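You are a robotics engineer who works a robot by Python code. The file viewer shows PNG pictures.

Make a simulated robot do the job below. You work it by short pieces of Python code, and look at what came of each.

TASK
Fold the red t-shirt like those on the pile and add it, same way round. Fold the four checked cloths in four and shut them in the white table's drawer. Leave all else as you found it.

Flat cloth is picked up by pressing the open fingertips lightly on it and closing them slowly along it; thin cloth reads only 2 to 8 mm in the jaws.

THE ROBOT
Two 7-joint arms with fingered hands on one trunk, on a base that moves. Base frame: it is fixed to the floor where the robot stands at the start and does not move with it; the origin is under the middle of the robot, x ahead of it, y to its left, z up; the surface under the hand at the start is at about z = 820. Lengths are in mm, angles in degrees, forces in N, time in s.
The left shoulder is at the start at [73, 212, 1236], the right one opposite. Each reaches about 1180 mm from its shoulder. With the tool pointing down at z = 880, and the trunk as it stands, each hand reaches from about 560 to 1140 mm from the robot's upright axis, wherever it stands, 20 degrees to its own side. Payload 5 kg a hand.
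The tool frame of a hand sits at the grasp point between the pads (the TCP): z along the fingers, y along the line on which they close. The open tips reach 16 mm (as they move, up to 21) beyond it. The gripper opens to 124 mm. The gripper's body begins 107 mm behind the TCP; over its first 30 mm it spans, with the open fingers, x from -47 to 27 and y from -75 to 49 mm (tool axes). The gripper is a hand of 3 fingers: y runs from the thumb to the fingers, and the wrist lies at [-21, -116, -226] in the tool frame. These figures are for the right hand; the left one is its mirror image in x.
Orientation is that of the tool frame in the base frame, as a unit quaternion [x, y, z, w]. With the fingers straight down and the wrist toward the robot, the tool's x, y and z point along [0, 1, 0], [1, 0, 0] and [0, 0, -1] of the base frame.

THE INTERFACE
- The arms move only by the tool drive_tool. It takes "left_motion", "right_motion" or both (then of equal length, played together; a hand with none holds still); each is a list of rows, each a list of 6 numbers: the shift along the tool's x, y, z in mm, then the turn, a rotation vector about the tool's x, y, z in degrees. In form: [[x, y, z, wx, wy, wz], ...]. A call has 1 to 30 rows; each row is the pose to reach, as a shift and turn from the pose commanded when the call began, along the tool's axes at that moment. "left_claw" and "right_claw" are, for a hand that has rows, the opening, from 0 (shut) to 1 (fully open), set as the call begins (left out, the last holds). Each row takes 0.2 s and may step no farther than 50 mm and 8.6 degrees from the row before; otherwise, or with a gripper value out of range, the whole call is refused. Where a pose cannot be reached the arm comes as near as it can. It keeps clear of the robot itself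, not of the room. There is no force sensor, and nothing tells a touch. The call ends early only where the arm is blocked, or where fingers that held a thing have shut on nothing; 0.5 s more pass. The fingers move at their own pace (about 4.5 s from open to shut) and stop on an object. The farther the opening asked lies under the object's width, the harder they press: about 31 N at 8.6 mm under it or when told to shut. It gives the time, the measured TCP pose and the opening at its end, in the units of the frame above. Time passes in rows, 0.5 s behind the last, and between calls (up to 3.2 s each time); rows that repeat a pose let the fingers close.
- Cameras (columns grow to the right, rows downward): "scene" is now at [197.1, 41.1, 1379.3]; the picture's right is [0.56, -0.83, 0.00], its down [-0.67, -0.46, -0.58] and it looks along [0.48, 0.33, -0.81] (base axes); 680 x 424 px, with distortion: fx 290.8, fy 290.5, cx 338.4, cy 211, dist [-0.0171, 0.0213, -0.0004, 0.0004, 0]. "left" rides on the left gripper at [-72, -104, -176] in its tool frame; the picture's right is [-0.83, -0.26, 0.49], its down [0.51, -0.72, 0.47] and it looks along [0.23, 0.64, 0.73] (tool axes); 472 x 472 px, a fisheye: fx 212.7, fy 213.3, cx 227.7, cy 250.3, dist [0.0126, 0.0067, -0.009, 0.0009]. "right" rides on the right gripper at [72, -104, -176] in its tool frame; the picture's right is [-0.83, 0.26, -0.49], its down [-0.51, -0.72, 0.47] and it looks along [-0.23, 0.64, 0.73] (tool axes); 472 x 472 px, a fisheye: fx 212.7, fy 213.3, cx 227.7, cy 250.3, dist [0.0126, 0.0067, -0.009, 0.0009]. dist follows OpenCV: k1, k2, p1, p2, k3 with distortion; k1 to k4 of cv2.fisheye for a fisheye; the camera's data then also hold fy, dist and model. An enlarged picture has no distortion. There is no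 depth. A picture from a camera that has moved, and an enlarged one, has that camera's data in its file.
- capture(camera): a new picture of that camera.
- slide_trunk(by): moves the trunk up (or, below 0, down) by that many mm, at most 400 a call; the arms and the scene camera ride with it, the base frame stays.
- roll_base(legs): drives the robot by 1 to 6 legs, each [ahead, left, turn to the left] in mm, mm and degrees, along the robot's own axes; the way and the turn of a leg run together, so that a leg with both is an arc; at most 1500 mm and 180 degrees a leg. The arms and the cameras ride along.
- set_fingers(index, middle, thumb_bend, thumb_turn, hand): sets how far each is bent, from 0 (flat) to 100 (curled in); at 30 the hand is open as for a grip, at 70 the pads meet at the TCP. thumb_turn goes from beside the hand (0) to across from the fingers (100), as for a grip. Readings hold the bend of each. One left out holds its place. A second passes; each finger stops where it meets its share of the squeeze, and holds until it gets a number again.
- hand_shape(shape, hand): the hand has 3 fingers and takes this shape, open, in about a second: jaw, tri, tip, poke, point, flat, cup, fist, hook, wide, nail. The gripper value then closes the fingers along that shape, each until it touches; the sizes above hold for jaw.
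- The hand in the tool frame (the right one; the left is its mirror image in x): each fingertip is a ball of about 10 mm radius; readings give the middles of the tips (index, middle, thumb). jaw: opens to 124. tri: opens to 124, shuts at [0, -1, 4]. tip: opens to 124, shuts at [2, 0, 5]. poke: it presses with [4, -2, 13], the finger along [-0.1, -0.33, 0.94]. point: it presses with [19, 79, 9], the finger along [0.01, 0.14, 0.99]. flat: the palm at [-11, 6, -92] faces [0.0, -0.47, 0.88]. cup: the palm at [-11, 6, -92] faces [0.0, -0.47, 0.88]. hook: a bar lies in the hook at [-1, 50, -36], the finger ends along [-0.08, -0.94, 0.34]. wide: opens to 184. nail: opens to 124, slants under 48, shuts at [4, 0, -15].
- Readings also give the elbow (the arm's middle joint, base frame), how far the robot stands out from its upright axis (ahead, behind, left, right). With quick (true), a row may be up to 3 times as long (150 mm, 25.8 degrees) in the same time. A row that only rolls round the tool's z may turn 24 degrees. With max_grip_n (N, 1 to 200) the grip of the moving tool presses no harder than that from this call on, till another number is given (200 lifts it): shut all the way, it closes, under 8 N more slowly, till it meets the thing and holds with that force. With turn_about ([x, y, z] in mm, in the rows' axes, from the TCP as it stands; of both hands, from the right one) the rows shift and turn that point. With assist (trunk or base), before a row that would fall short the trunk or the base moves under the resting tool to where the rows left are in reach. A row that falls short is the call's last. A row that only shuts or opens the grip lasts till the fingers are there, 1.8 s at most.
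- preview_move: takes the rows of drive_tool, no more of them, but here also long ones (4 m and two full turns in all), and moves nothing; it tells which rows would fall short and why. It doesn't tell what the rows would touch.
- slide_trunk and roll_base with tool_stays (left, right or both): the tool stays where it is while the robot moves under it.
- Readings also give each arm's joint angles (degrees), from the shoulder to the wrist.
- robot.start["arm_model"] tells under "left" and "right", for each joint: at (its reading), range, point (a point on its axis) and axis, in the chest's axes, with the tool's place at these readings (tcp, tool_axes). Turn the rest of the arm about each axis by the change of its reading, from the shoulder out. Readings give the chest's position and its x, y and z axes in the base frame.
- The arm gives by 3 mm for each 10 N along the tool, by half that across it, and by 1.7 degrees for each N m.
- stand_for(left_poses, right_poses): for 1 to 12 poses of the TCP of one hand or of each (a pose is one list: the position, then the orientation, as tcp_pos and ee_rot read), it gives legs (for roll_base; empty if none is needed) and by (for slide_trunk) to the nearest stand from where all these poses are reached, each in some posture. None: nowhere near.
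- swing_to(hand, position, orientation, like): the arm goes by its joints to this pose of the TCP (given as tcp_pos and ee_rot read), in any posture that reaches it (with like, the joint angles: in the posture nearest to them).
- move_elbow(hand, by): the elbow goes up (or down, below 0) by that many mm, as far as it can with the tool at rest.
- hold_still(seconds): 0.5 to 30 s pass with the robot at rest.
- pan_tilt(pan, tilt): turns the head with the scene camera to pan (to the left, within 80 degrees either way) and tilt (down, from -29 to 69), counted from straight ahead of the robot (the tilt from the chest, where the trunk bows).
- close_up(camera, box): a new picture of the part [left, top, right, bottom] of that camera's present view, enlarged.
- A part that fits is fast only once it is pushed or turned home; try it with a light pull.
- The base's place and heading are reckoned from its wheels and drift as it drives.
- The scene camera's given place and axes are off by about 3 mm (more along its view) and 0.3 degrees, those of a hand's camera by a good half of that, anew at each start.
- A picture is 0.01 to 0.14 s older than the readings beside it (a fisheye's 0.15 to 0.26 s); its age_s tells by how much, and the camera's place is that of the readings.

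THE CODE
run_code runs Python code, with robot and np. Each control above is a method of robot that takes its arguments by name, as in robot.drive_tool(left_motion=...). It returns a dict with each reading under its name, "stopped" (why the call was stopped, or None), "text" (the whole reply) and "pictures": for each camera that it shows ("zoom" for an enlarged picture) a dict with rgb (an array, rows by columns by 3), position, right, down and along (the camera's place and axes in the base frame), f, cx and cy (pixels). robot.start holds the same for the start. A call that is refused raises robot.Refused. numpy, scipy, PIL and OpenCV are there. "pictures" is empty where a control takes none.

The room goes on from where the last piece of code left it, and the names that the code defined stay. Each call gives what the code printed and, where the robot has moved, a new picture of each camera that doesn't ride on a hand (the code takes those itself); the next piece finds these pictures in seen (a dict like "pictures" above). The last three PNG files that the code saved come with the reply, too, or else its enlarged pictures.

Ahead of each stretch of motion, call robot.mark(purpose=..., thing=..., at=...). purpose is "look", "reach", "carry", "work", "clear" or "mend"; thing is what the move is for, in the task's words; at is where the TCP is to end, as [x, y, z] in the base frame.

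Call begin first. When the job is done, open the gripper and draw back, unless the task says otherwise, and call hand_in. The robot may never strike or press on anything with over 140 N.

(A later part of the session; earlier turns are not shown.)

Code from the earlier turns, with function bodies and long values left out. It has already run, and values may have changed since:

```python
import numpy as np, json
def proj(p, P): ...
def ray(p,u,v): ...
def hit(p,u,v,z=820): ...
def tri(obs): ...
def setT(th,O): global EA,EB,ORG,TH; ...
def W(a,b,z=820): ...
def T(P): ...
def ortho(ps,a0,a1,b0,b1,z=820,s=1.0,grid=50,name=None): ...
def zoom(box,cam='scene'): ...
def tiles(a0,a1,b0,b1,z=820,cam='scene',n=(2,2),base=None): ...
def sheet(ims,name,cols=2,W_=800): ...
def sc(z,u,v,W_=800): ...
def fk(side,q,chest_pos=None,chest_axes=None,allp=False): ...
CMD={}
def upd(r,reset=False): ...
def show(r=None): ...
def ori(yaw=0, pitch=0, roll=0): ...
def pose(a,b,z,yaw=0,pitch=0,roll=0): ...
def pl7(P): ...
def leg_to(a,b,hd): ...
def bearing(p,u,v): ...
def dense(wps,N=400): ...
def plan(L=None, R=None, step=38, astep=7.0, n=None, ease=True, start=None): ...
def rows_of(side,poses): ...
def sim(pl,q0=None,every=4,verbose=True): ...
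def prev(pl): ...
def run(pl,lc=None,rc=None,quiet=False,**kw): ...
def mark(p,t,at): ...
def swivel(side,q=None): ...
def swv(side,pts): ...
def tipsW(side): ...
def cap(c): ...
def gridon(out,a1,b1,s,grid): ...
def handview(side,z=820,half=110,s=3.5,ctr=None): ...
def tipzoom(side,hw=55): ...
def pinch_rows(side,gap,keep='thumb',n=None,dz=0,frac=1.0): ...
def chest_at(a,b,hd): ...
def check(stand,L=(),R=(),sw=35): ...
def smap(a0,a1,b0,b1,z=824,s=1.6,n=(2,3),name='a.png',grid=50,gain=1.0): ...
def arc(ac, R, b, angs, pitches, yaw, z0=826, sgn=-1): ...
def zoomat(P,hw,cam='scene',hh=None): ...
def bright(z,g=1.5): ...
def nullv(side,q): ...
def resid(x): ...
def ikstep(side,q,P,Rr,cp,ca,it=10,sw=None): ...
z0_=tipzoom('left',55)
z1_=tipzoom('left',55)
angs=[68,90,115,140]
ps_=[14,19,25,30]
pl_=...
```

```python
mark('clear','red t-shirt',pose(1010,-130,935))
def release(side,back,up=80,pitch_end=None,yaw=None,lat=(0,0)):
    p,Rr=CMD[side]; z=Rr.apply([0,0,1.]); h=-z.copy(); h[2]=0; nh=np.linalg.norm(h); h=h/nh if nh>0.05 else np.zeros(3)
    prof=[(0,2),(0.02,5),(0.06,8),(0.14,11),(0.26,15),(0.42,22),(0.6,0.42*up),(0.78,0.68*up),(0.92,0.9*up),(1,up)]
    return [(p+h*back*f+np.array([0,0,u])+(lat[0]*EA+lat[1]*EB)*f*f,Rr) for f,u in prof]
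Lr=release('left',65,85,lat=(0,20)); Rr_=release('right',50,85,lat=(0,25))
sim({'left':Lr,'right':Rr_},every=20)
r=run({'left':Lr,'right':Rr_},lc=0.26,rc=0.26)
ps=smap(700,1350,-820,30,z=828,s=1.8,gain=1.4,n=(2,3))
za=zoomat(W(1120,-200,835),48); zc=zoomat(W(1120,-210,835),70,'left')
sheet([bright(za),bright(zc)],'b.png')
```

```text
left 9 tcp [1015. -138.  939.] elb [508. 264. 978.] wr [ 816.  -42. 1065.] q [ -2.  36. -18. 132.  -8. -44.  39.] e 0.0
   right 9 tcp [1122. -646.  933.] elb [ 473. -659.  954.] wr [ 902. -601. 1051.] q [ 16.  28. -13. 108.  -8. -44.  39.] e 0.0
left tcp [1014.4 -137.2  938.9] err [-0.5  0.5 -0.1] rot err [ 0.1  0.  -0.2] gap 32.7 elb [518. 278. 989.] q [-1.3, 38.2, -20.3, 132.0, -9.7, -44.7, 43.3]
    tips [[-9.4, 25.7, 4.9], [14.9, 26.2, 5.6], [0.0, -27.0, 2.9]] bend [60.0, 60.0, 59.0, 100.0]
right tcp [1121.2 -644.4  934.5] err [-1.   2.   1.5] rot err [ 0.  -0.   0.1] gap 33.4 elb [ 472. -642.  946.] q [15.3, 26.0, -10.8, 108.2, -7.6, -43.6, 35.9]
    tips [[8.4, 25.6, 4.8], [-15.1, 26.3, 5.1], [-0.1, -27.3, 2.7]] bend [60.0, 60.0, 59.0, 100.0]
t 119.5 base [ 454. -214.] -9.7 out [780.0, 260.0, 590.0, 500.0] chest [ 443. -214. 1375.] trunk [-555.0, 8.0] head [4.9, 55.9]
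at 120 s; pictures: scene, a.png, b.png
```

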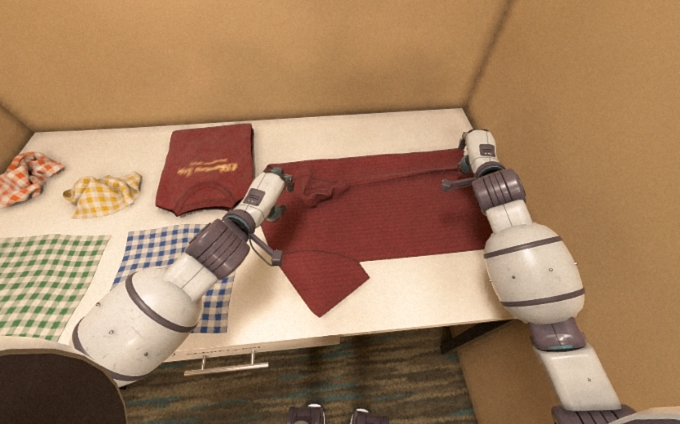

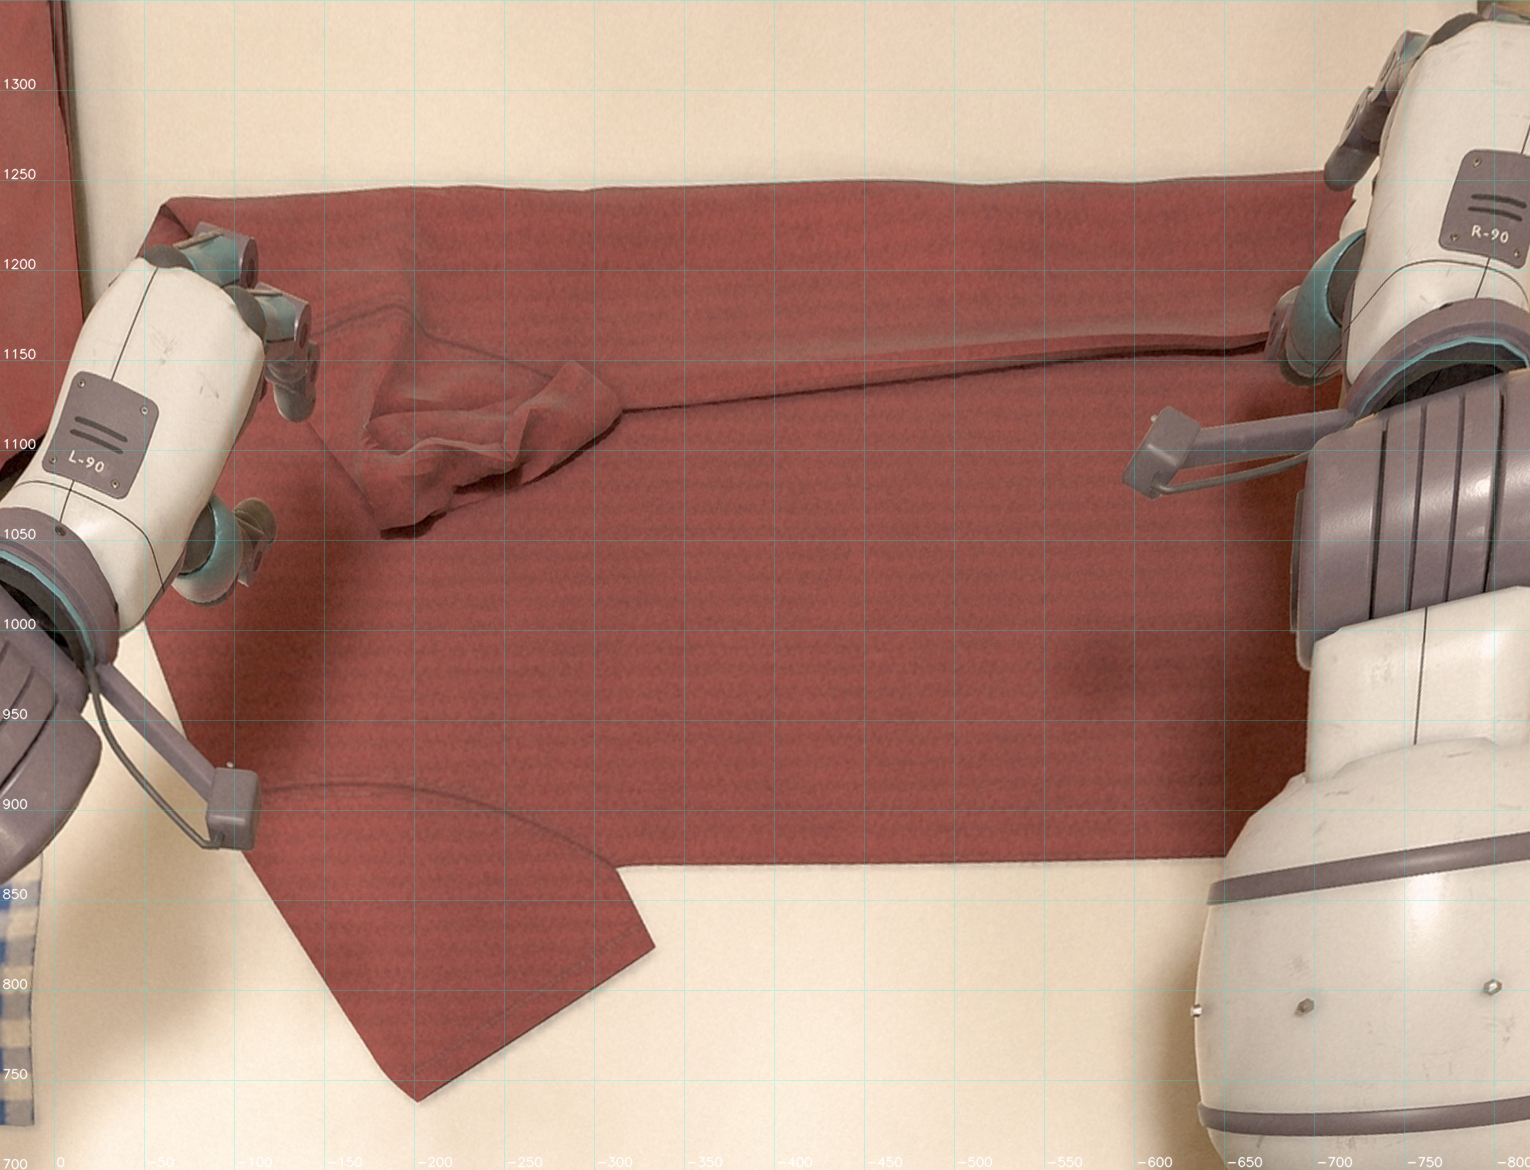

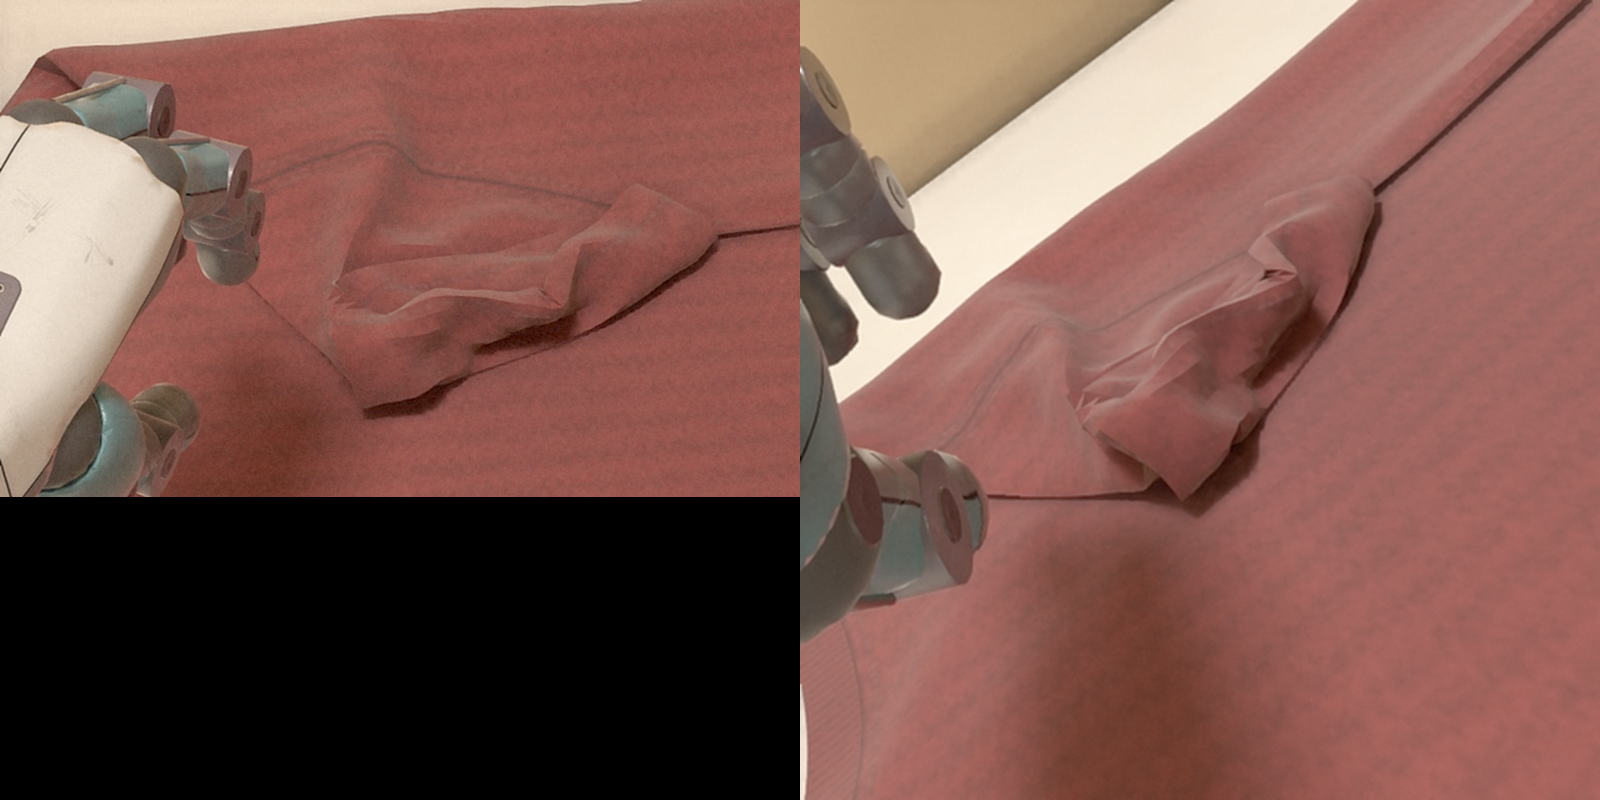

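```python
for st in [(300,-200,-10),(300,-170,-12),(280,-170,-18)]:
    check(st,L=[pose(835,-168,838,-10,2),pose(972,-168,965,-10,-12),pose(1105,-168,850,-10,-25)],R=[pose(895,-700,838,-18,2),pose(980,-700,915,-18,-12),pose(1062,-700,846,-18,-25)])
```

```text
(300, -200, -10) left tcp [ 835. -168.  838.] elb [474. 235. 971.] wr [ 717. -126. 1059.] q [ 16.  34. -36. 123.   4. -79.  47.] e 0.0
   (300, -200, -10) left tcp [ 972. -168.  965.] elb [ 639.  162. 1025.] wr [ 910. -135. 1210.] q [ 41.  28. -31. 108.  28. -98.  36.] e 0.0
   (300, -200, -10) left tcp [1105. -168.  850.] elb [ 710.   62. 1063.] wr [1099. -145. 1103.] q [ 53.  17. -32.  66.  29. -88.  20.] e 0.0
   (300, -200, -10) right tcp [ 895. -700.  838.] elb [ 332. -724. 1014.] wr [ 771. -682. 1059.] q [ 22.  39. -17. 100.  24. -65.  29.] e 0.0
   (300, -200, -10) right tcp [ 980. -700.  915.] elb [ 479. -706. 1056.] wr [ 910. -700. 1160.] q [ 43.  33. -21.  84.  32. -84.  21.] e 0.0
   (300, -200, -10) right tcp [1062. -700.  846.] elb [ 613. -627. 1115.] wr [1046. -717. 1099.] q [ 60.  20. -23.  45.  28. -80.   9.] e 0.0
   (300, -170, -12) left tcp [ 835. -168.  838.] elb [490. 243. 963.] wr [ 717. -126. 1059.] q [ 17.  32. -37. 123.   2. -81.  49.] e 0.0
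   (300, -170, -12) left tcp [ 972. -168.  965.] elb [ 652.  172. 1022.] wr [ 910. -135. 1210.] q [ 41.  27. -31. 107.  26. -99.  38.] e 0.0
   (300, -170, -12) left tcp [1105. -168.  850.] elb [ 718.   76. 1061.] wr [1099. -145. 1103.] q [ 53.  17. -32.  66.  29. -88.  22.] e 0.0
   (300, -170, -12) right tcp [ 895. -700.  838.] elb [ 330. -701. 1022.] wr [ 771. -682. 1059.] q [ 24.  40. -18.  96.  26. -63.  26.] e 0.0
   (300, -170, -12) right tcp [ 980. -700.  915.] elb [ 478. -679. 1064.] wr [ 910. -700. 1160.] q [ 46.  32. -22.  80.  32. -82.  18.] e 0.0
   (300, -170, -12) right tcp [1062. -700.  846.] elb [ 622. -595. 1138.] wr [1046. -717. 1099.] q [ 64.  18. -22.  37.  27. -77.   4.] e 0.0
   (280, -170, -18) left tcp [ 835. -168.  838.] elb [495. 247. 970.] wr [ 717. -126. 1059.] q [ 13.  34. -31. 123.   3. -80.  50.] e 0.0
   (280, -170, -18) left tcp [ 972. -168.  965.] elb [ 650.  171. 1023.] wr [ 910. -135. 1210.] q [ 38.  31. -25. 108.  27. -99.  38.] e 0.0
   (280, -170, -18) left tcp [1105. -168.  850.] elb [ 718.   77. 1062.] wr [1099. -145. 1103.] q [ 51.  22. -28.  66.  30. -88.  23.] e 0.0
   (280, -170, -18) right tcp [ 895. -700.  838.] elb [ 330. -683. 1021.] wr [ 771. -682. 1059.] q [ 34.  34. -27.  90.  26. -62.  24.] e 0.0
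   (280, -170, -18) right tcp [ 980. -700.  915.] elb [ 477. -655. 1078.] wr [ 910. -700. 1160.] q [ 53.  25. -27.  71.  31. -80.  15.] e 0.0
   (280, -170, -18) right tcp [1062. -700.  846.] elb [ 655. -545. 1257.] wr [1035. -711. 1102.] q [ 81.   4. -16.   2.  18. -62.  -4.] e 11.8
at 120 s; pictures: none, as the robot has not moved
```

```python
mark('reach','red t-shirt',pose(835,-168,838))
r=upd(robot.roll_base(legs=[leg_to(318,-165,-12)]),True); show(r)
pl_=plan(L=[pose(832,-166,868,-8,2)],R=[pose(900,-690,868,-22,2)])
sim(pl_,every=4)
r=run(pl_,lc=0.26,rc=0.21)
a1,a2=handview('left',z=824,half=80,s=5); b1,b2=handview('right',z=824,half=80,s=5); sheet([bright(a1),bright(b1)],'b.png')
ps=smap(700,1350,-820,30,z=826,s=1.4,gain=1.4,n=(2,2))
```

```text
left tcp [ 882.1 -111.2  938.5] err [0. 0. 0.] rot err [0. 0. 0.] gap 32.7 elb [403. 325. 989.] q [-1.3, 38.2, -20.3, 132.0, -9.8, -44.7, 43.3]
    tips [[-9.4, 25.7, 4.9], [14.9, 26.2, 5.6], [0.0, -27.0, 2.9]] bend [60.0, 60.0, 59.0, 100.0]
right tcp [ 967.5 -622.6  933.7] err [0. 0. 0.] rot err [0. 0. 0.] gap 33.4 elb [ 319. -592.  946.] q [15.3, 26.0, -10.8, 108.1, -7.6, -43.5, 35.9]
    tips [[8.4, 25.6, 4.8], [-15.1, 26.3, 5.1], [-0.1, -27.3, 2.7]] bend [60.0, 60.0, 59.0, 100.0]
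t 121.5 base [ 319. -163.] -12.8 out [780.0, 260.0, 590.0, 500.0] chest [ 309. -164. 1375.] trunk [-556.0, 8.0] head [4.9, 55.9]
   left 3 tcp [ 857. -139.  903.] elb [460. 294. 975.] wr [ 691.  -68. 1083.] q [  8.  36. -30. 132.  -6. -68.  47.] e 0.0
   left 7 tcp [ 832. -166.  868.] elb [507. 243. 959.] wr [ 713. -128. 1089.] q [ 16.  31. -37. 128.   0. -87.  50.] e 0.0
   right 3 tcp [ 934. -656.  901.] elb [ 325. -653.  984.] wr [ 756. -613. 1078.] q [ 19.  34. -13. 107.   9. -57.  34.] e 0.0
   right 7 tcp [ 900. -690.  868.] elb [ 342. -685. 1011.] wr [ 777. -664. 1089.] q [ 23.  38. -14. 101.  23. -69.  29.] e 0.0
left tcp [ 831.4 -166.6  868.5] err [-0.6 -0.6  0.5] rot err [-0.1  0.2  0.1] gap 32.7 elb [460. 198. 928.] q [11.0, 23.6, -29.4, 127.7, -3.2, -86.9, 40.7]
    tips [[-9.4, 25.7, 4.9], [14.9, 26.2, 5.6], [0.0, -27.0, 2.9]] bend [60.0, 60.0, 59.0, 100.0]
right tcp [ 899.4 -689.9  868.1] err [-0.6  0.1  0.1] rot err [-0.  -0.1 -0. ] gap 25.5 elb [ 342. -673. 1002.] q [22.4, 36.5, -12.3, 101.3, 22.1, -69.9, 27.2]
    tips [[8.2, 23.4, 4.8], [-15.4, 22.9, 5.0], [-0.4, -23.8, 4.8]] bend [62.0, 61.0, 62.0, 100.0]
t 123.5 base [ 319. -163.] -12.8 out [750.0, 260.0, 470.0, 580.0] chest [ 308. -164. 1375.] trunk [-556.0, 8.0] head [4.9, 55.9]
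at 123 s; pictures: scene, b.png, a.png
```

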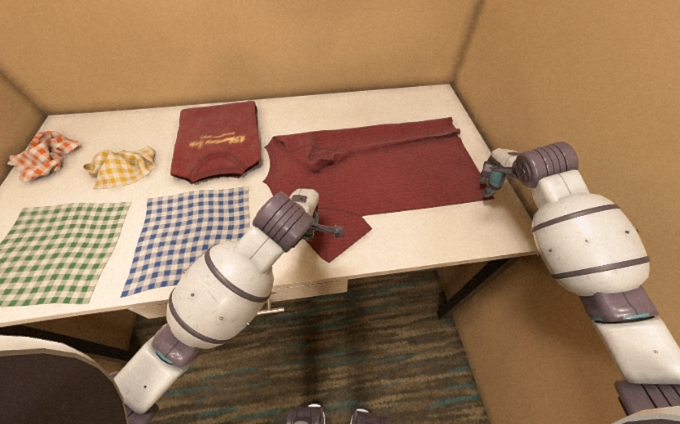

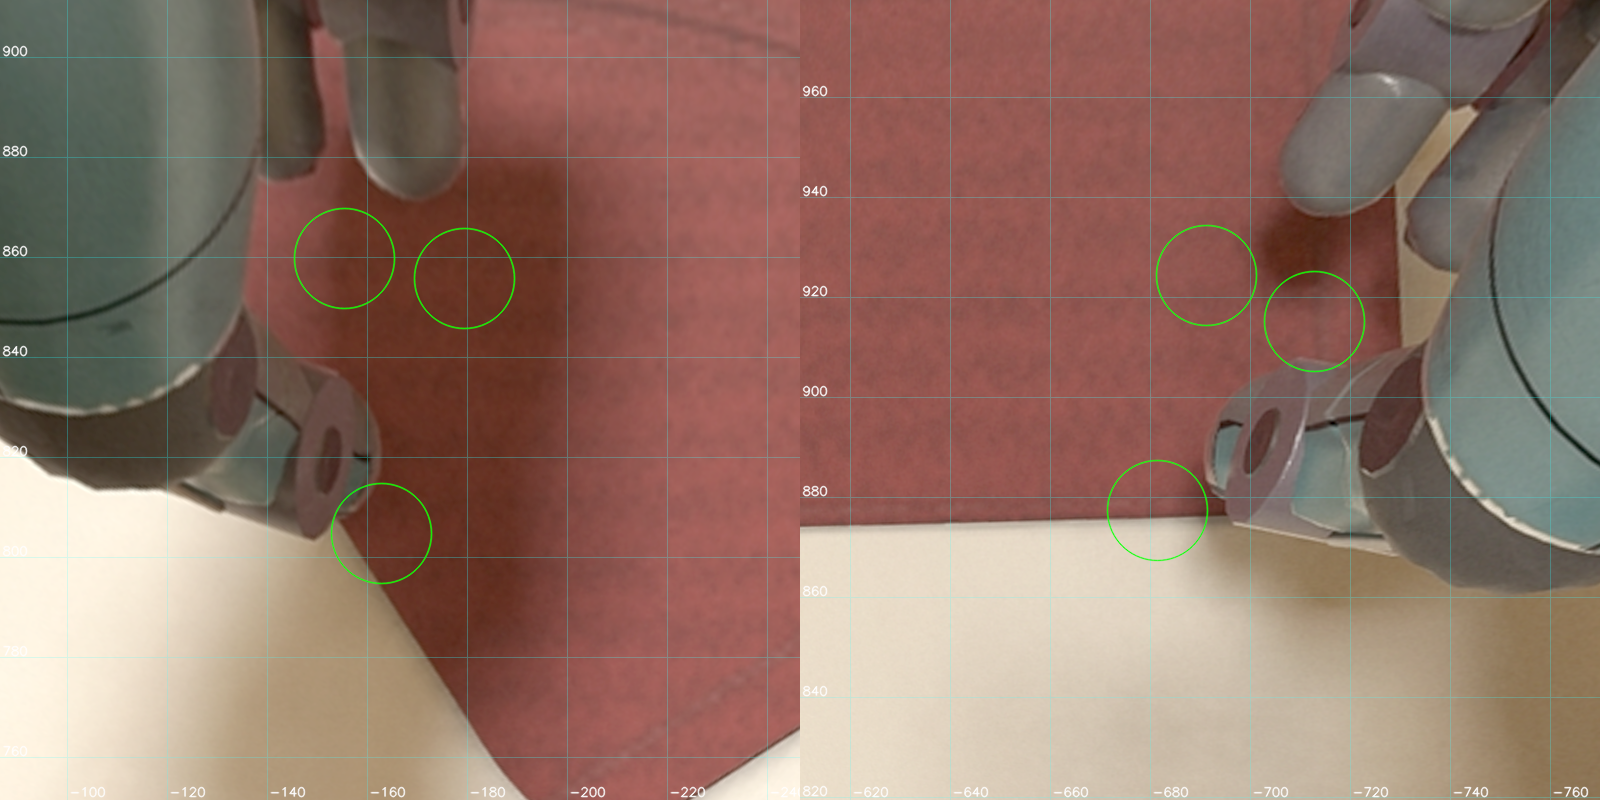

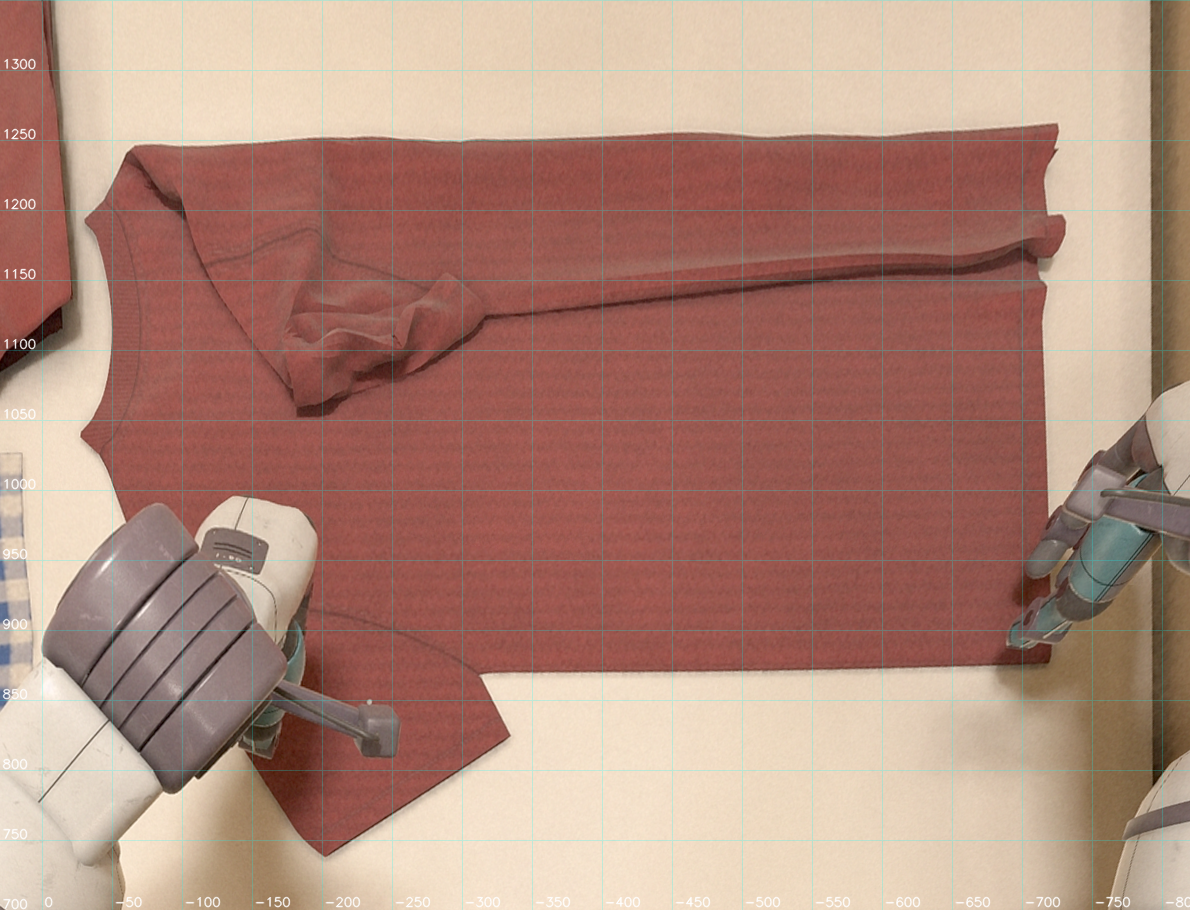

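```python
run(plan(L=[pose(829,-168,836,-8,2)],R=[pose(899,-699,836.5,-22,0.5)],n=4))
r=run({'left':pinch_rows('left',33,keep='fingers',n=8),'right':pinch_rows('right',26,keep='fingers',n=8)},lc=0,rc=0)
zA=tipzoom('left',70); zB=tipzoom('right',70)
mark('work','red t-shirt',pose(1110,-168,852))
pL,pR=T(CMD['left'][0]),T(CMD['right'][0]); print(pL,pR)
angs=[20,45,70,90]; ps_=[0,-4,-8,-12]
Lw=[pose(972-137*np.cos(np.radians(t)),pL[1]+2+t/30,826+4+137*np.sin(np.radians(t)),-8,p) for t,p in zip(angs,ps_)]
Rw=[pose(980-78*np.cos(np.radians(t)),pR[1],826+6+80*np.sin(np.radians(t)),-22,p) for t,p in zip(angs,ps_)]
r=run(plan(L=Lw,R=Rw,step=22))
sheet([bright(zA),bright(zB),bright(tipzoom('left',130)),bright(tipzoom('right',130)),bright(zoomat(W(930,-250,890),85)),bright(zoomat(W(950,-560,870),85))],'a.png',W_=650)
```

```text
left tcp [ 828.4 -167.6  837.6] err [-0.6  0.4  1.6] rot err [0.  0.1 0.1] gap 32.7 elb [446. 201. 927.] q [9.1, 23.4, -30.0, 125.0, -4.8, -82.8, 41.5]
    tips [[-9.4, 25.7, 4.9], [14.9, 26.2, 5.6], [0.0, -27.0, 2.9]] bend [60.0, 60.0, 59.0, 100.0]
right tcp [ 899.  -698.8  839.4] err [-0.   0.2  2.9] rot err [-0.1  0.  -0.2] gap 25.5 elb [ 343. -670. 1000.] q [22.2, 36.1, -12.7, 97.6, 22.8, -67.4, 25.8]
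    tips [[8.2, 23.4, 4.8], [-14.9, 22.2, 5.7], [-0.4, -23.8, 4.8]] bend [62.0, 62.0, 62.0, 100.0]
t 124.6 base [ 319. -163.] -12.8 out [750.0, 260.0, 470.0, 580.0] chest [ 307. -163. 1376.] trunk [-556.0, 8.0] head [4.9, 55.9]
left tcp [ 842.2 -169.6  837.5] err [-1.2  0.4  1.5] rot err [0.  0.1 0.2] gap 0.0 elb [455. 195. 927.] q [10.5, 23.0, -29.7, 123.4, -3.9, -82.5, 40.9]
    tips [[-11.6, 4.0, 4.2], [16.1, 0.5, 3.4], [0.5, -8.8, 3.6]] bend [69.0, 72.0, 70.0, 100.0]
right tcp [ 908.7 -702.7  839. ] err [-0.5  0.4  2.5] rot err [-0.1  0.  -0.1] gap 0.0 elb [ 352. -673. 1004.] q [23.8, 36.1, -13.8, 95.8, 23.2, -66.9, 25.7]
    tips [[8.2, 4.0, 4.8], [-18.1, 0.4, 3.7], [-3.2, -5.6, 3.2]] bend [71.0, 72.0, 70.0, 100.0]
t 126.6 base [ 319. -163.] -12.8 out [750.0, 260.0, 470.0, 580.0] chest [ 307. -163. 1376.] trunk [-556.0, 8.0] head [4.9, 55.9]
[ 843.358887   -170.01800996  836.        ] [ 909.1990224  -703.12067253  836.5       ]
left tcp [ 972.  -164.5  967.5] err [0.  0.6 0.5] rot err [-0.1 -0.2  0.1] gap 1.1 elb [630. 119. 976.] q [35.0, 17.9, -21.3, 110.5, 16.0, -105.1, 30.3]
    tips [[-12.9, 1.1, 4.0], [17.4, 4.7, 5.3], [2.7, -4.2, -0.8]] bend [71.0, 71.0, 67.0, 100.0]
right tcp [ 979.6 -702.7  912.9] err [-0.4  0.4  0.9] rot err [-0.1 -0.2 -0.2] gap 0.0 elb [ 480. -671. 1052.] q [43.0, 32.1, -18.7, 82.6, 29.7, -84.0, 20.2]
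    tips [[9.7, 5.7, 4.8], [-16.3, 5.1, 4.6], [-1.9, -6.7, 3.5]] bend [71.0, 71.0, 70.0, 100.0]
t 130.5 base [ 319. -163.] -12.8 out [840.0, 260.0, 430.0, 550.0] chest [ 308. -164. 1376.] trunk [-556.0, 8.0] head [4.9, 55.9]
at 130 s; pictures: scene, a.png
```

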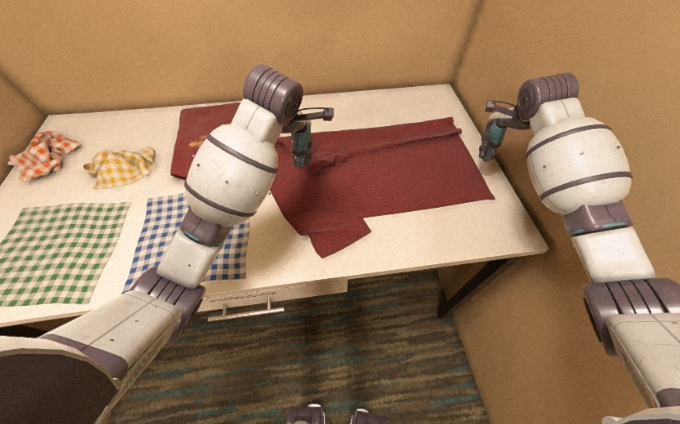

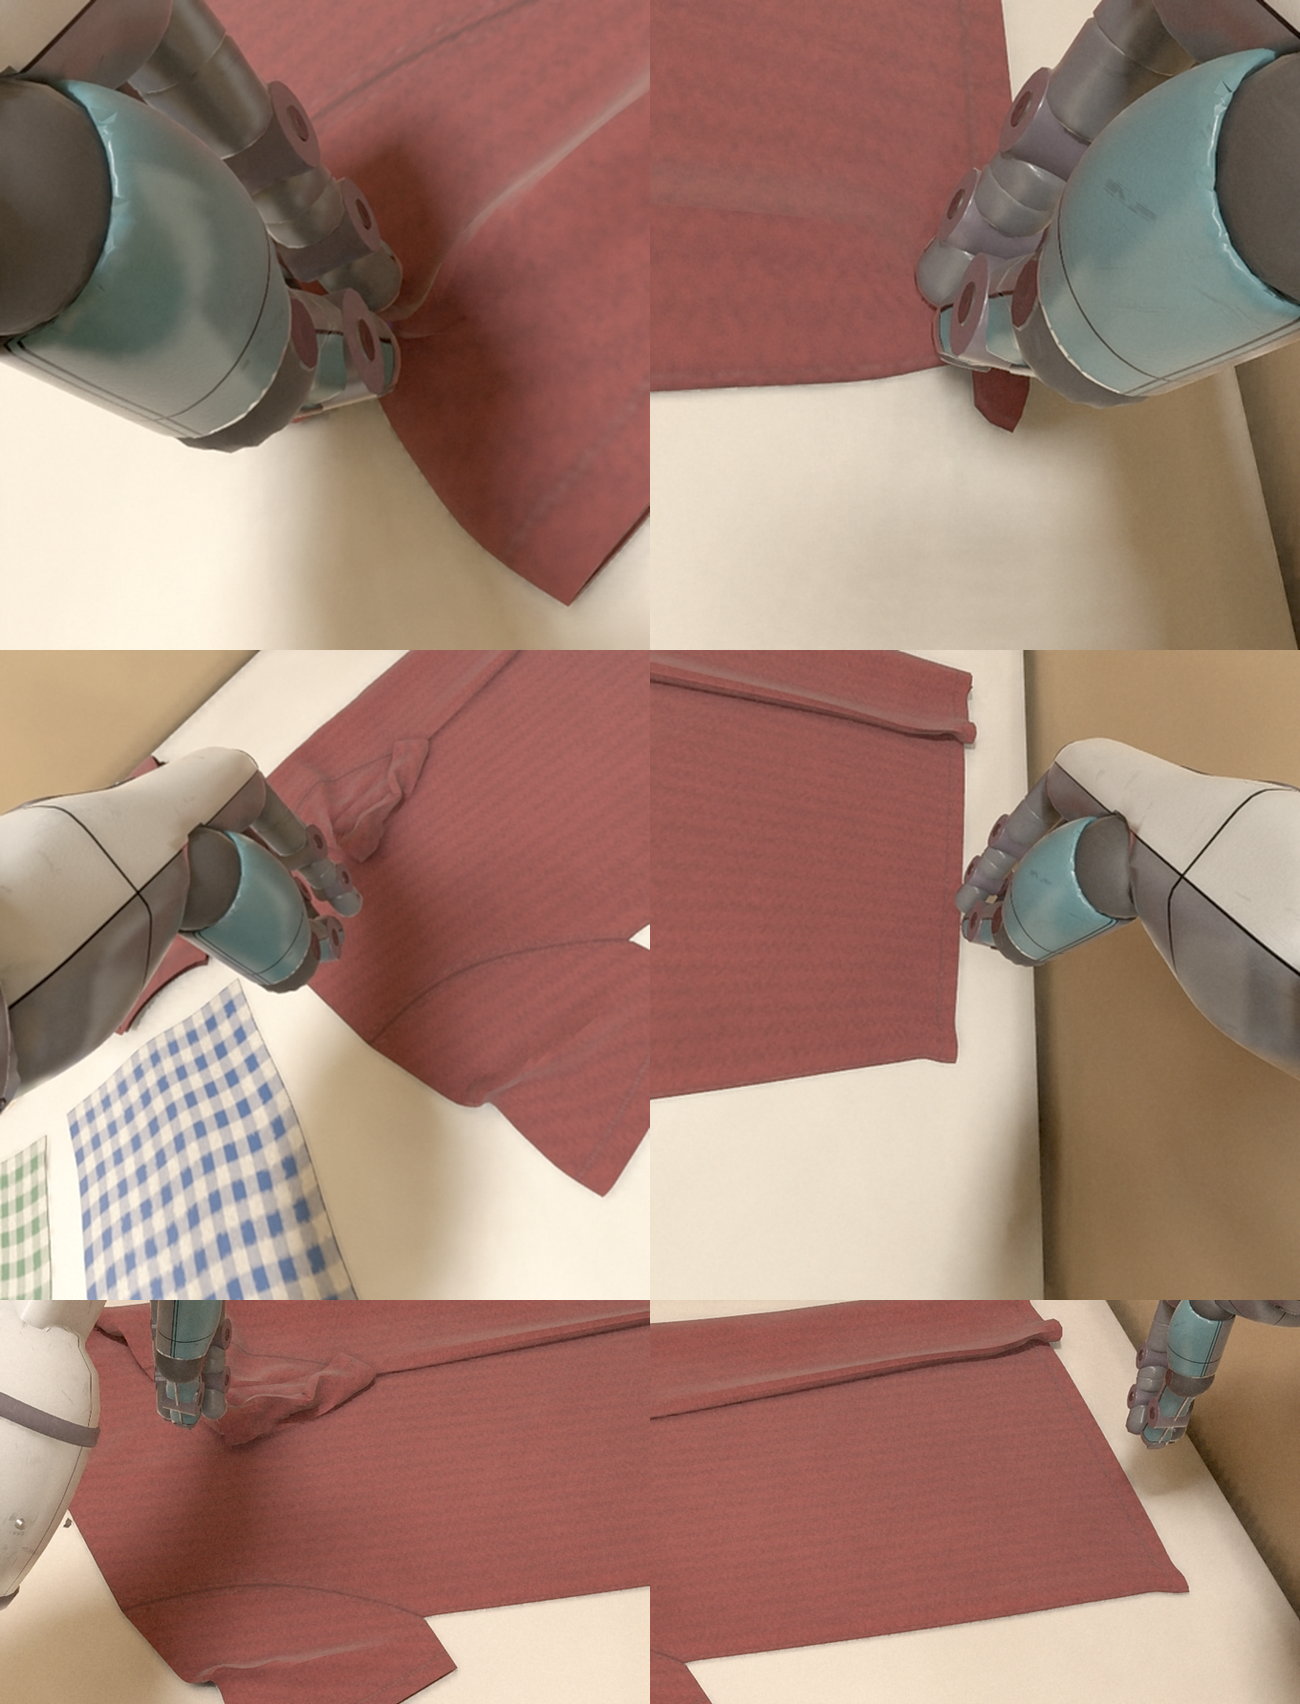

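```python
mark('mend','red t-shirt',pose(842,-168,836))
run(plan(L=[pose(880,-168,915,-8,-2),pose(843,-169,866,-8,2)],R=[pose(930,-700,890,-22,-2),pose(908,-700,866,-22,2)],step=30),lc=0.38,rc=0.37,quiet=True)
a1,a2=handview('left',z=824,half=80,s=5); b1,b2=handview('right',z=824,half=80,s=5); sheet([bright(a1),bright(b1)],'b.png'); show()
```

```text
left tcp [ 842.6 -169.5  866.7] err [-0.4 -0.5  0.7] rot err [-0.  0. -0.] gap 48.6 elb [465. 191. 927.] q [11.8, 22.7, -28.8, 126.2, -2.8, -86.4, 39.9]
    tips [[-7.9, 34.4, 4.9], [15.5, 33.1, 4.9], [-0.1, -35.2, 2.7]] bend [55.0, 55.0, 53.0, 100.0]
right tcp [ 907.  -699.9  866.8] err [-1.   0.1  0.8] rot err [-0.1 -0.1 -0. ] gap 44.8 elb [ 348. -678. 1007.] q [23.5, 36.9, -12.8, 99.3, 22.9, -68.8, 26.6]
    tips [[9.7, 32.3, 4.7], [-16.1, 32.7, 4.8], [0.9, -34.3, 4.1]] bend [55.0, 55.0, 56.0, 100.0]
t 132.8 base [ 319. -163.] -12.8 out [770.0, 260.0, 470.0, 580.0] chest [ 308. -164. 1375.] trunk [-556.0, 8.0] head [4.9, 55.9]
at 133 s; pictures: scene, b.png
```

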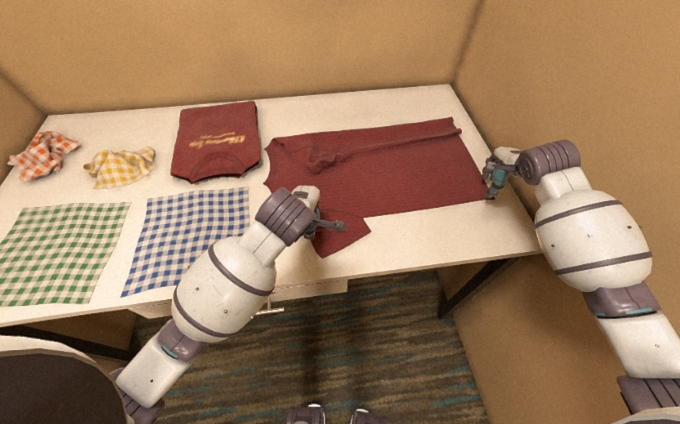

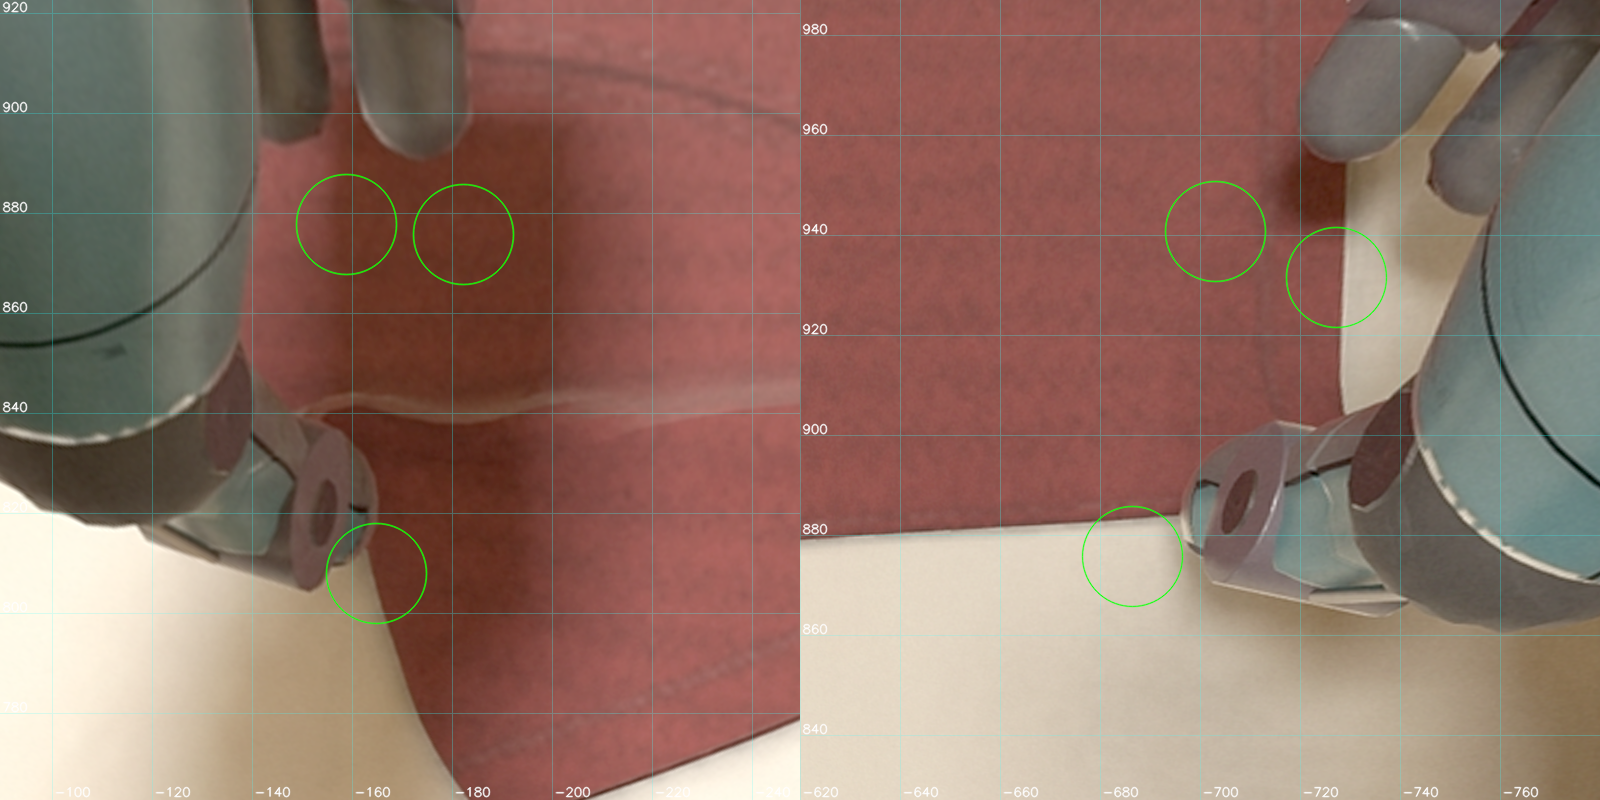

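```python
run(plan(L=[pose(835,-178,835,-8,2)],R=[pose(917,-695,836,-22,1)],n=4),quiet=True)
r=run({'left':pinch_rows('left',48,keep='fingers'),'right':pinch_rows('right',45,keep='fingers')},lc=0,rc=0)
mark('work','red t-shirt',pose(1100,-172,852))
pL,pR=T(CMD['left'][0]),T(CMD['right'][0]); print(pL,pR)
r=run(plan(L=[pose(pL[0]+6,pL[1]+2,872,-8,0)],R=[pose(pR[0]+2,pR[1],860,-22,0)],n=3),quiet=True)
sheet([bright(tipzoom('left',90)),bright(tipzoom('right',90)),bright(zoomat(W(850,-250,850),50)),bright(zoomat(W(920,-640,850),50))],'a.png',W_=700)
```

```text
Traceback (most recent call last):
  File "code54", line 3, in <module>
    r=run({'left':pinch_rows('left',48,keep='fingers'),'right':pinch_rows('right',45,keep='fingers')},lc=0,rc=0)
  File "code12", line 56, in run
    r=upd(robot.drive_tool(**a,**kw))
          ~~~~~~~~~~~~~~~~^^^^^^^^^^
Refused: give rows for one hand, or as many for the one as for the other
at 134 s; pictures: scene
```

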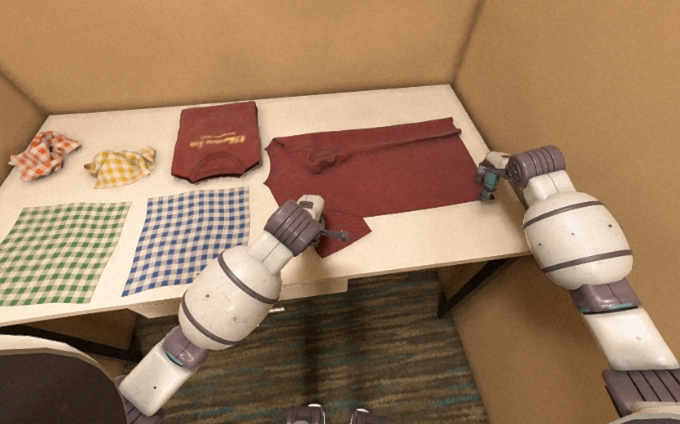

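```python
r=run({'left':pinch_rows('left',48,keep='fingers',n=11),'right':pinch_rows('right',45,keep='fingers',n=11)},lc=0,rc=0)
mark('work','red t-shirt',pose(1100,-172,852))
pL,pR=T(CMD['left'][0]),T(CMD['right'][0]); print(pL,pR)
r=run(plan(L=[pose(pL[0]+6,pL[1]+2,872,-8,0)],R=[pose(pR[0]+2,pR[1],860,-22,0)],n=3),quiet=True)
sheet([bright(tipzoom('left',90)),bright(tipzoom('right',90)),bright(zoomat(W(850,-250,850),50)),bright(zoomat(W(920,-640,850),50))],'a.png',W_=700)
```

```text
left tcp [ 855.4 -180.6  837.8] err [-1.4  0.4  2.8] rot err [ 0.1  0.  -0.1] gap 0.0 elb [467. 182. 924.] q [12.4, 21.7, -29.9, 121.5, -3.7, -82.8, 40.5]
    tips [[-9.3, 2.6, 5.0], [14.9, 4.4, 4.1], [0.8, -13.0, 5.2]] bend [69.0, 71.0, 70.0, 100.0]
right tcp [ 935.  -702.   839.4] err [-1.   0.7  3.4] rot err [-0.3  0.  -0.2] gap 0.0 elb [ 377. -664. 1003.] q [26.8, 34.3, -14.9, 92.4, 22.1, -66.1, 24.9]
    tips [[9.3, 4.3, 5.6], [-14.2, 3.9, 4.1], [-0.3, -13.2, 3.7]] bend [69.0, 71.0, 70.0, 100.0]
t 136.6 base [ 319. -163.] -12.8 out [780.0, 260.0, 460.0, 560.0] chest [ 306. -163. 1376.] trunk [-556.0, 8.0] head [4.9, 55.9]
[ 856.78589751 -181.06180822  835.        ] [ 936.00726902 -702.67943517  836.        ]
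at 138 s; pictures: scene, a.png
```

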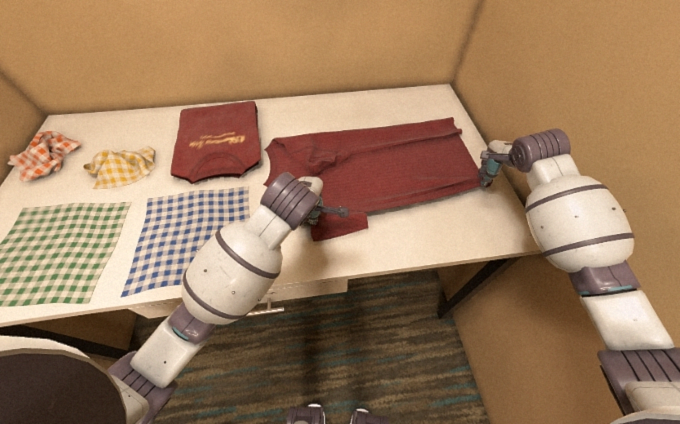

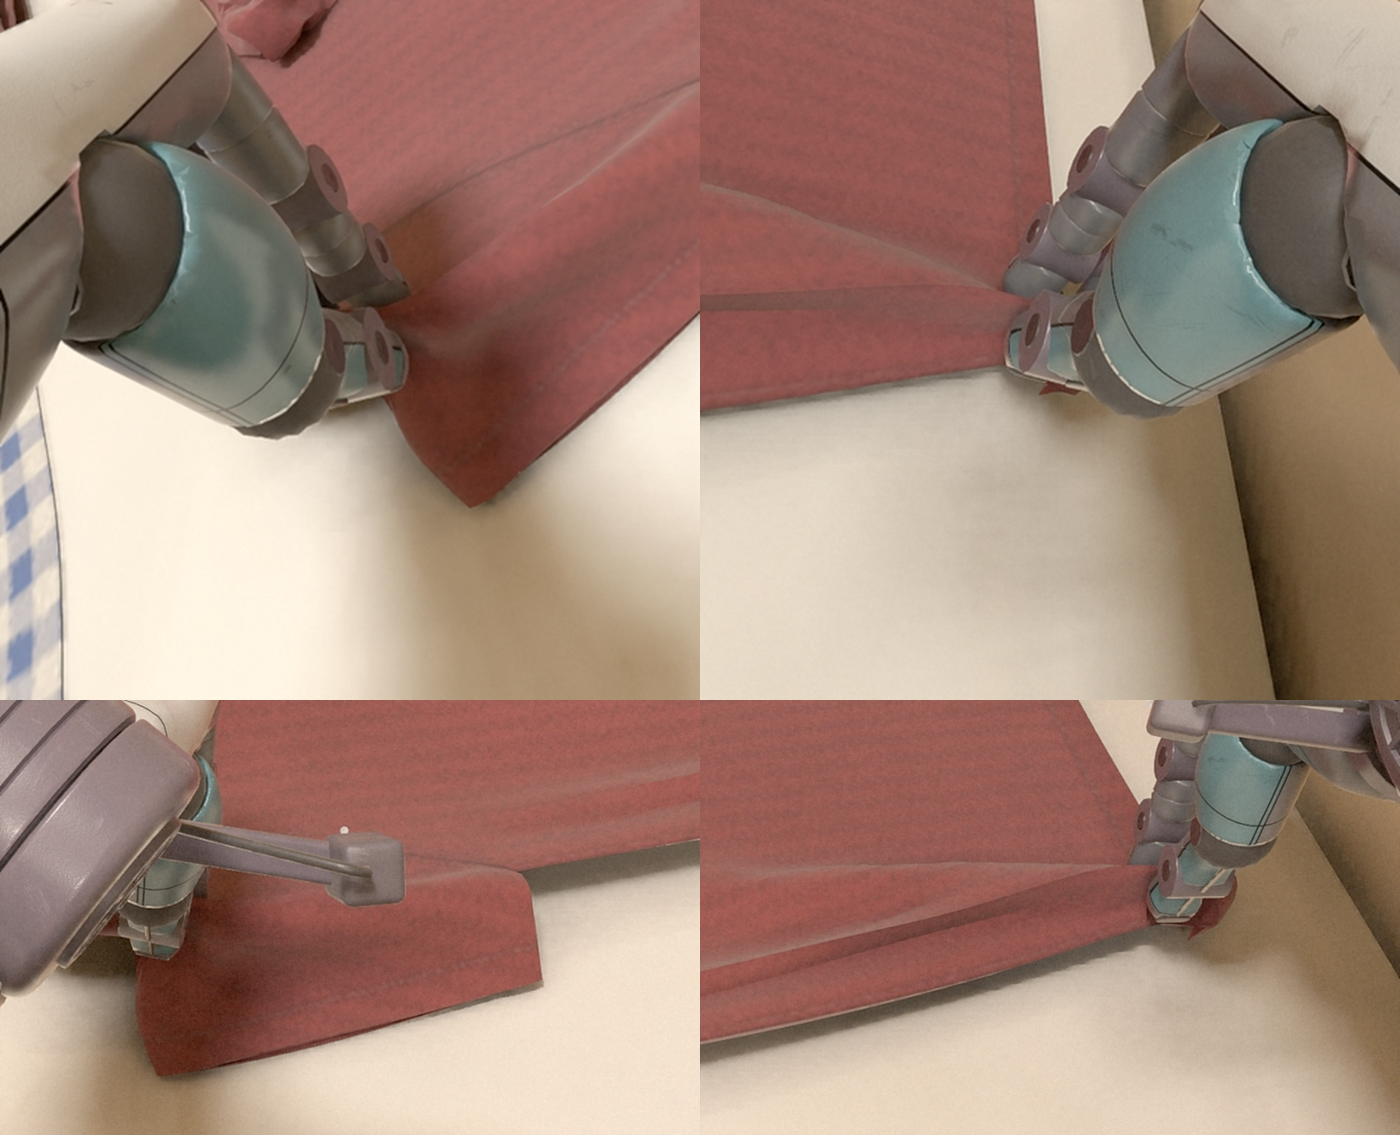

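```python
angs=[42,66,90,115,140]; ps_=[-3,-7,-12,-17,-21]
Lw=[pose(975-134*np.cos(np.radians(t)),-176,828+134*np.sin(np.radians(t)),-8,p) for t,p in zip(angs,ps_)]+[pose(1108,-176,862,-8,-25)]
Rw=[pose(984-58*np.cos(np.radians(t)),-704,830+64*np.sin(np.radians(t)),-22,p) for t,p in zip(angs,ps_)]+[pose(1046,-704,850,-22,-25)]
pl_=plan(L=Lw,R=Rw,step=22); sim(pl_,every=7); prev(pl_)
r=run(pl_)
ps=smap(800,1350,-820,30,z=828,s=1.7,gain=1.4,n=(1,3))
sheet([bright(tipzoom('left',130)),bright(tipzoom('right',130))],'b.png',W_=750)
```

```text
left 6 tcp [ 886. -176.  930.] elb [586. 204. 976.] wr [ 791. -141. 1164.] q [ 28.  28. -34. 123.  13. -97.  46.] e 0.0
   left 13 tcp [1015. -176.  955.] elb [ 689.  151. 1029.] wr [ 966. -148. 1203.] q [  44.   24.  -32.  101.   27. -100.   38.] e 0.0
   left 20 tcp [1095. -176.  889.] elb [ 726.   99. 1053.] wr [1081. -152. 1142.] q [ 51.  19. -32.  76.  29. -93.  29.] e 0.0
   left 24 tcp [1108. -176.  862.] elb [ 732.   83. 1057.] wr [1101. -154. 1115.] q [ 52.  17. -32.  70.  28. -91.  27.] e 0.0
   right 6 tcp [ 945. -704.  878.] elb [ 409. -687. 1033.] wr [ 845. -687. 1112.] q [ 33.  37. -19.  91.  28. -74.  26.] e 0.0
   right 13 tcp [1001. -704.  891.] elb [ 510. -663. 1065.] wr [ 945. -705. 1139.] q [ 47.  30. -22.  74.  31. -83.  19.] e 0.0
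   right 20 tcp [1038. -704.  861.] elb [ 580. -627. 1095.] wr [1013. -717. 1113.] q [ 56.  24. -23.  55.  30. -83.  13.] e 0.0
   right 24 tcp [1046. -704.  850.] elb [ 599. -616. 1106.] wr [1029. -720. 1103.] q [ 58.  22. -23.  49.  29. -82.  11.] e 0.0
preview: every row is in reach
left tcp [1108.6 -175.6  862.5] err [0.6 0.4 0.5] rot err [-0.2 -0.1  0.1] gap 0.0 elb [ 714.   47. 1035.] q [49.0, 11.7, -21.9, 70.0, 19.3, -93.2, 20.4]
    tips [[-9.1, 4.9, 5.5], [14.9, 4.4, 4.1], [1.4, -12.8, 4.2]] bend [70.0, 71.0, 70.0, 100.0]
right tcp [1045.8 -704.5  850.3] err [-0.2 -0.5  0.3] rot err [-0.1 -0.1 -0.1] gap 0.0 elb [ 597. -617. 1107.] q [58.2, 22.2, -23.3, 49.0, 29.4, -81.6, 11.1]
    tips [[8.2, 6.2, 6.6], [-14.2, 3.9, 4.1], [0.0, -11.9, 4.4]] bend [69.0, 72.0, 70.0, 100.0]
t 144.7 base [ 319. -163.] -12.8 out [920.0, 260.0, 380.0, 470.0] chest [ 308. -164. 1376.] trunk [-556.0, 8.0] head [4.9, 55.9]
at 146 s; pictures: scene, a.png, b.png
```

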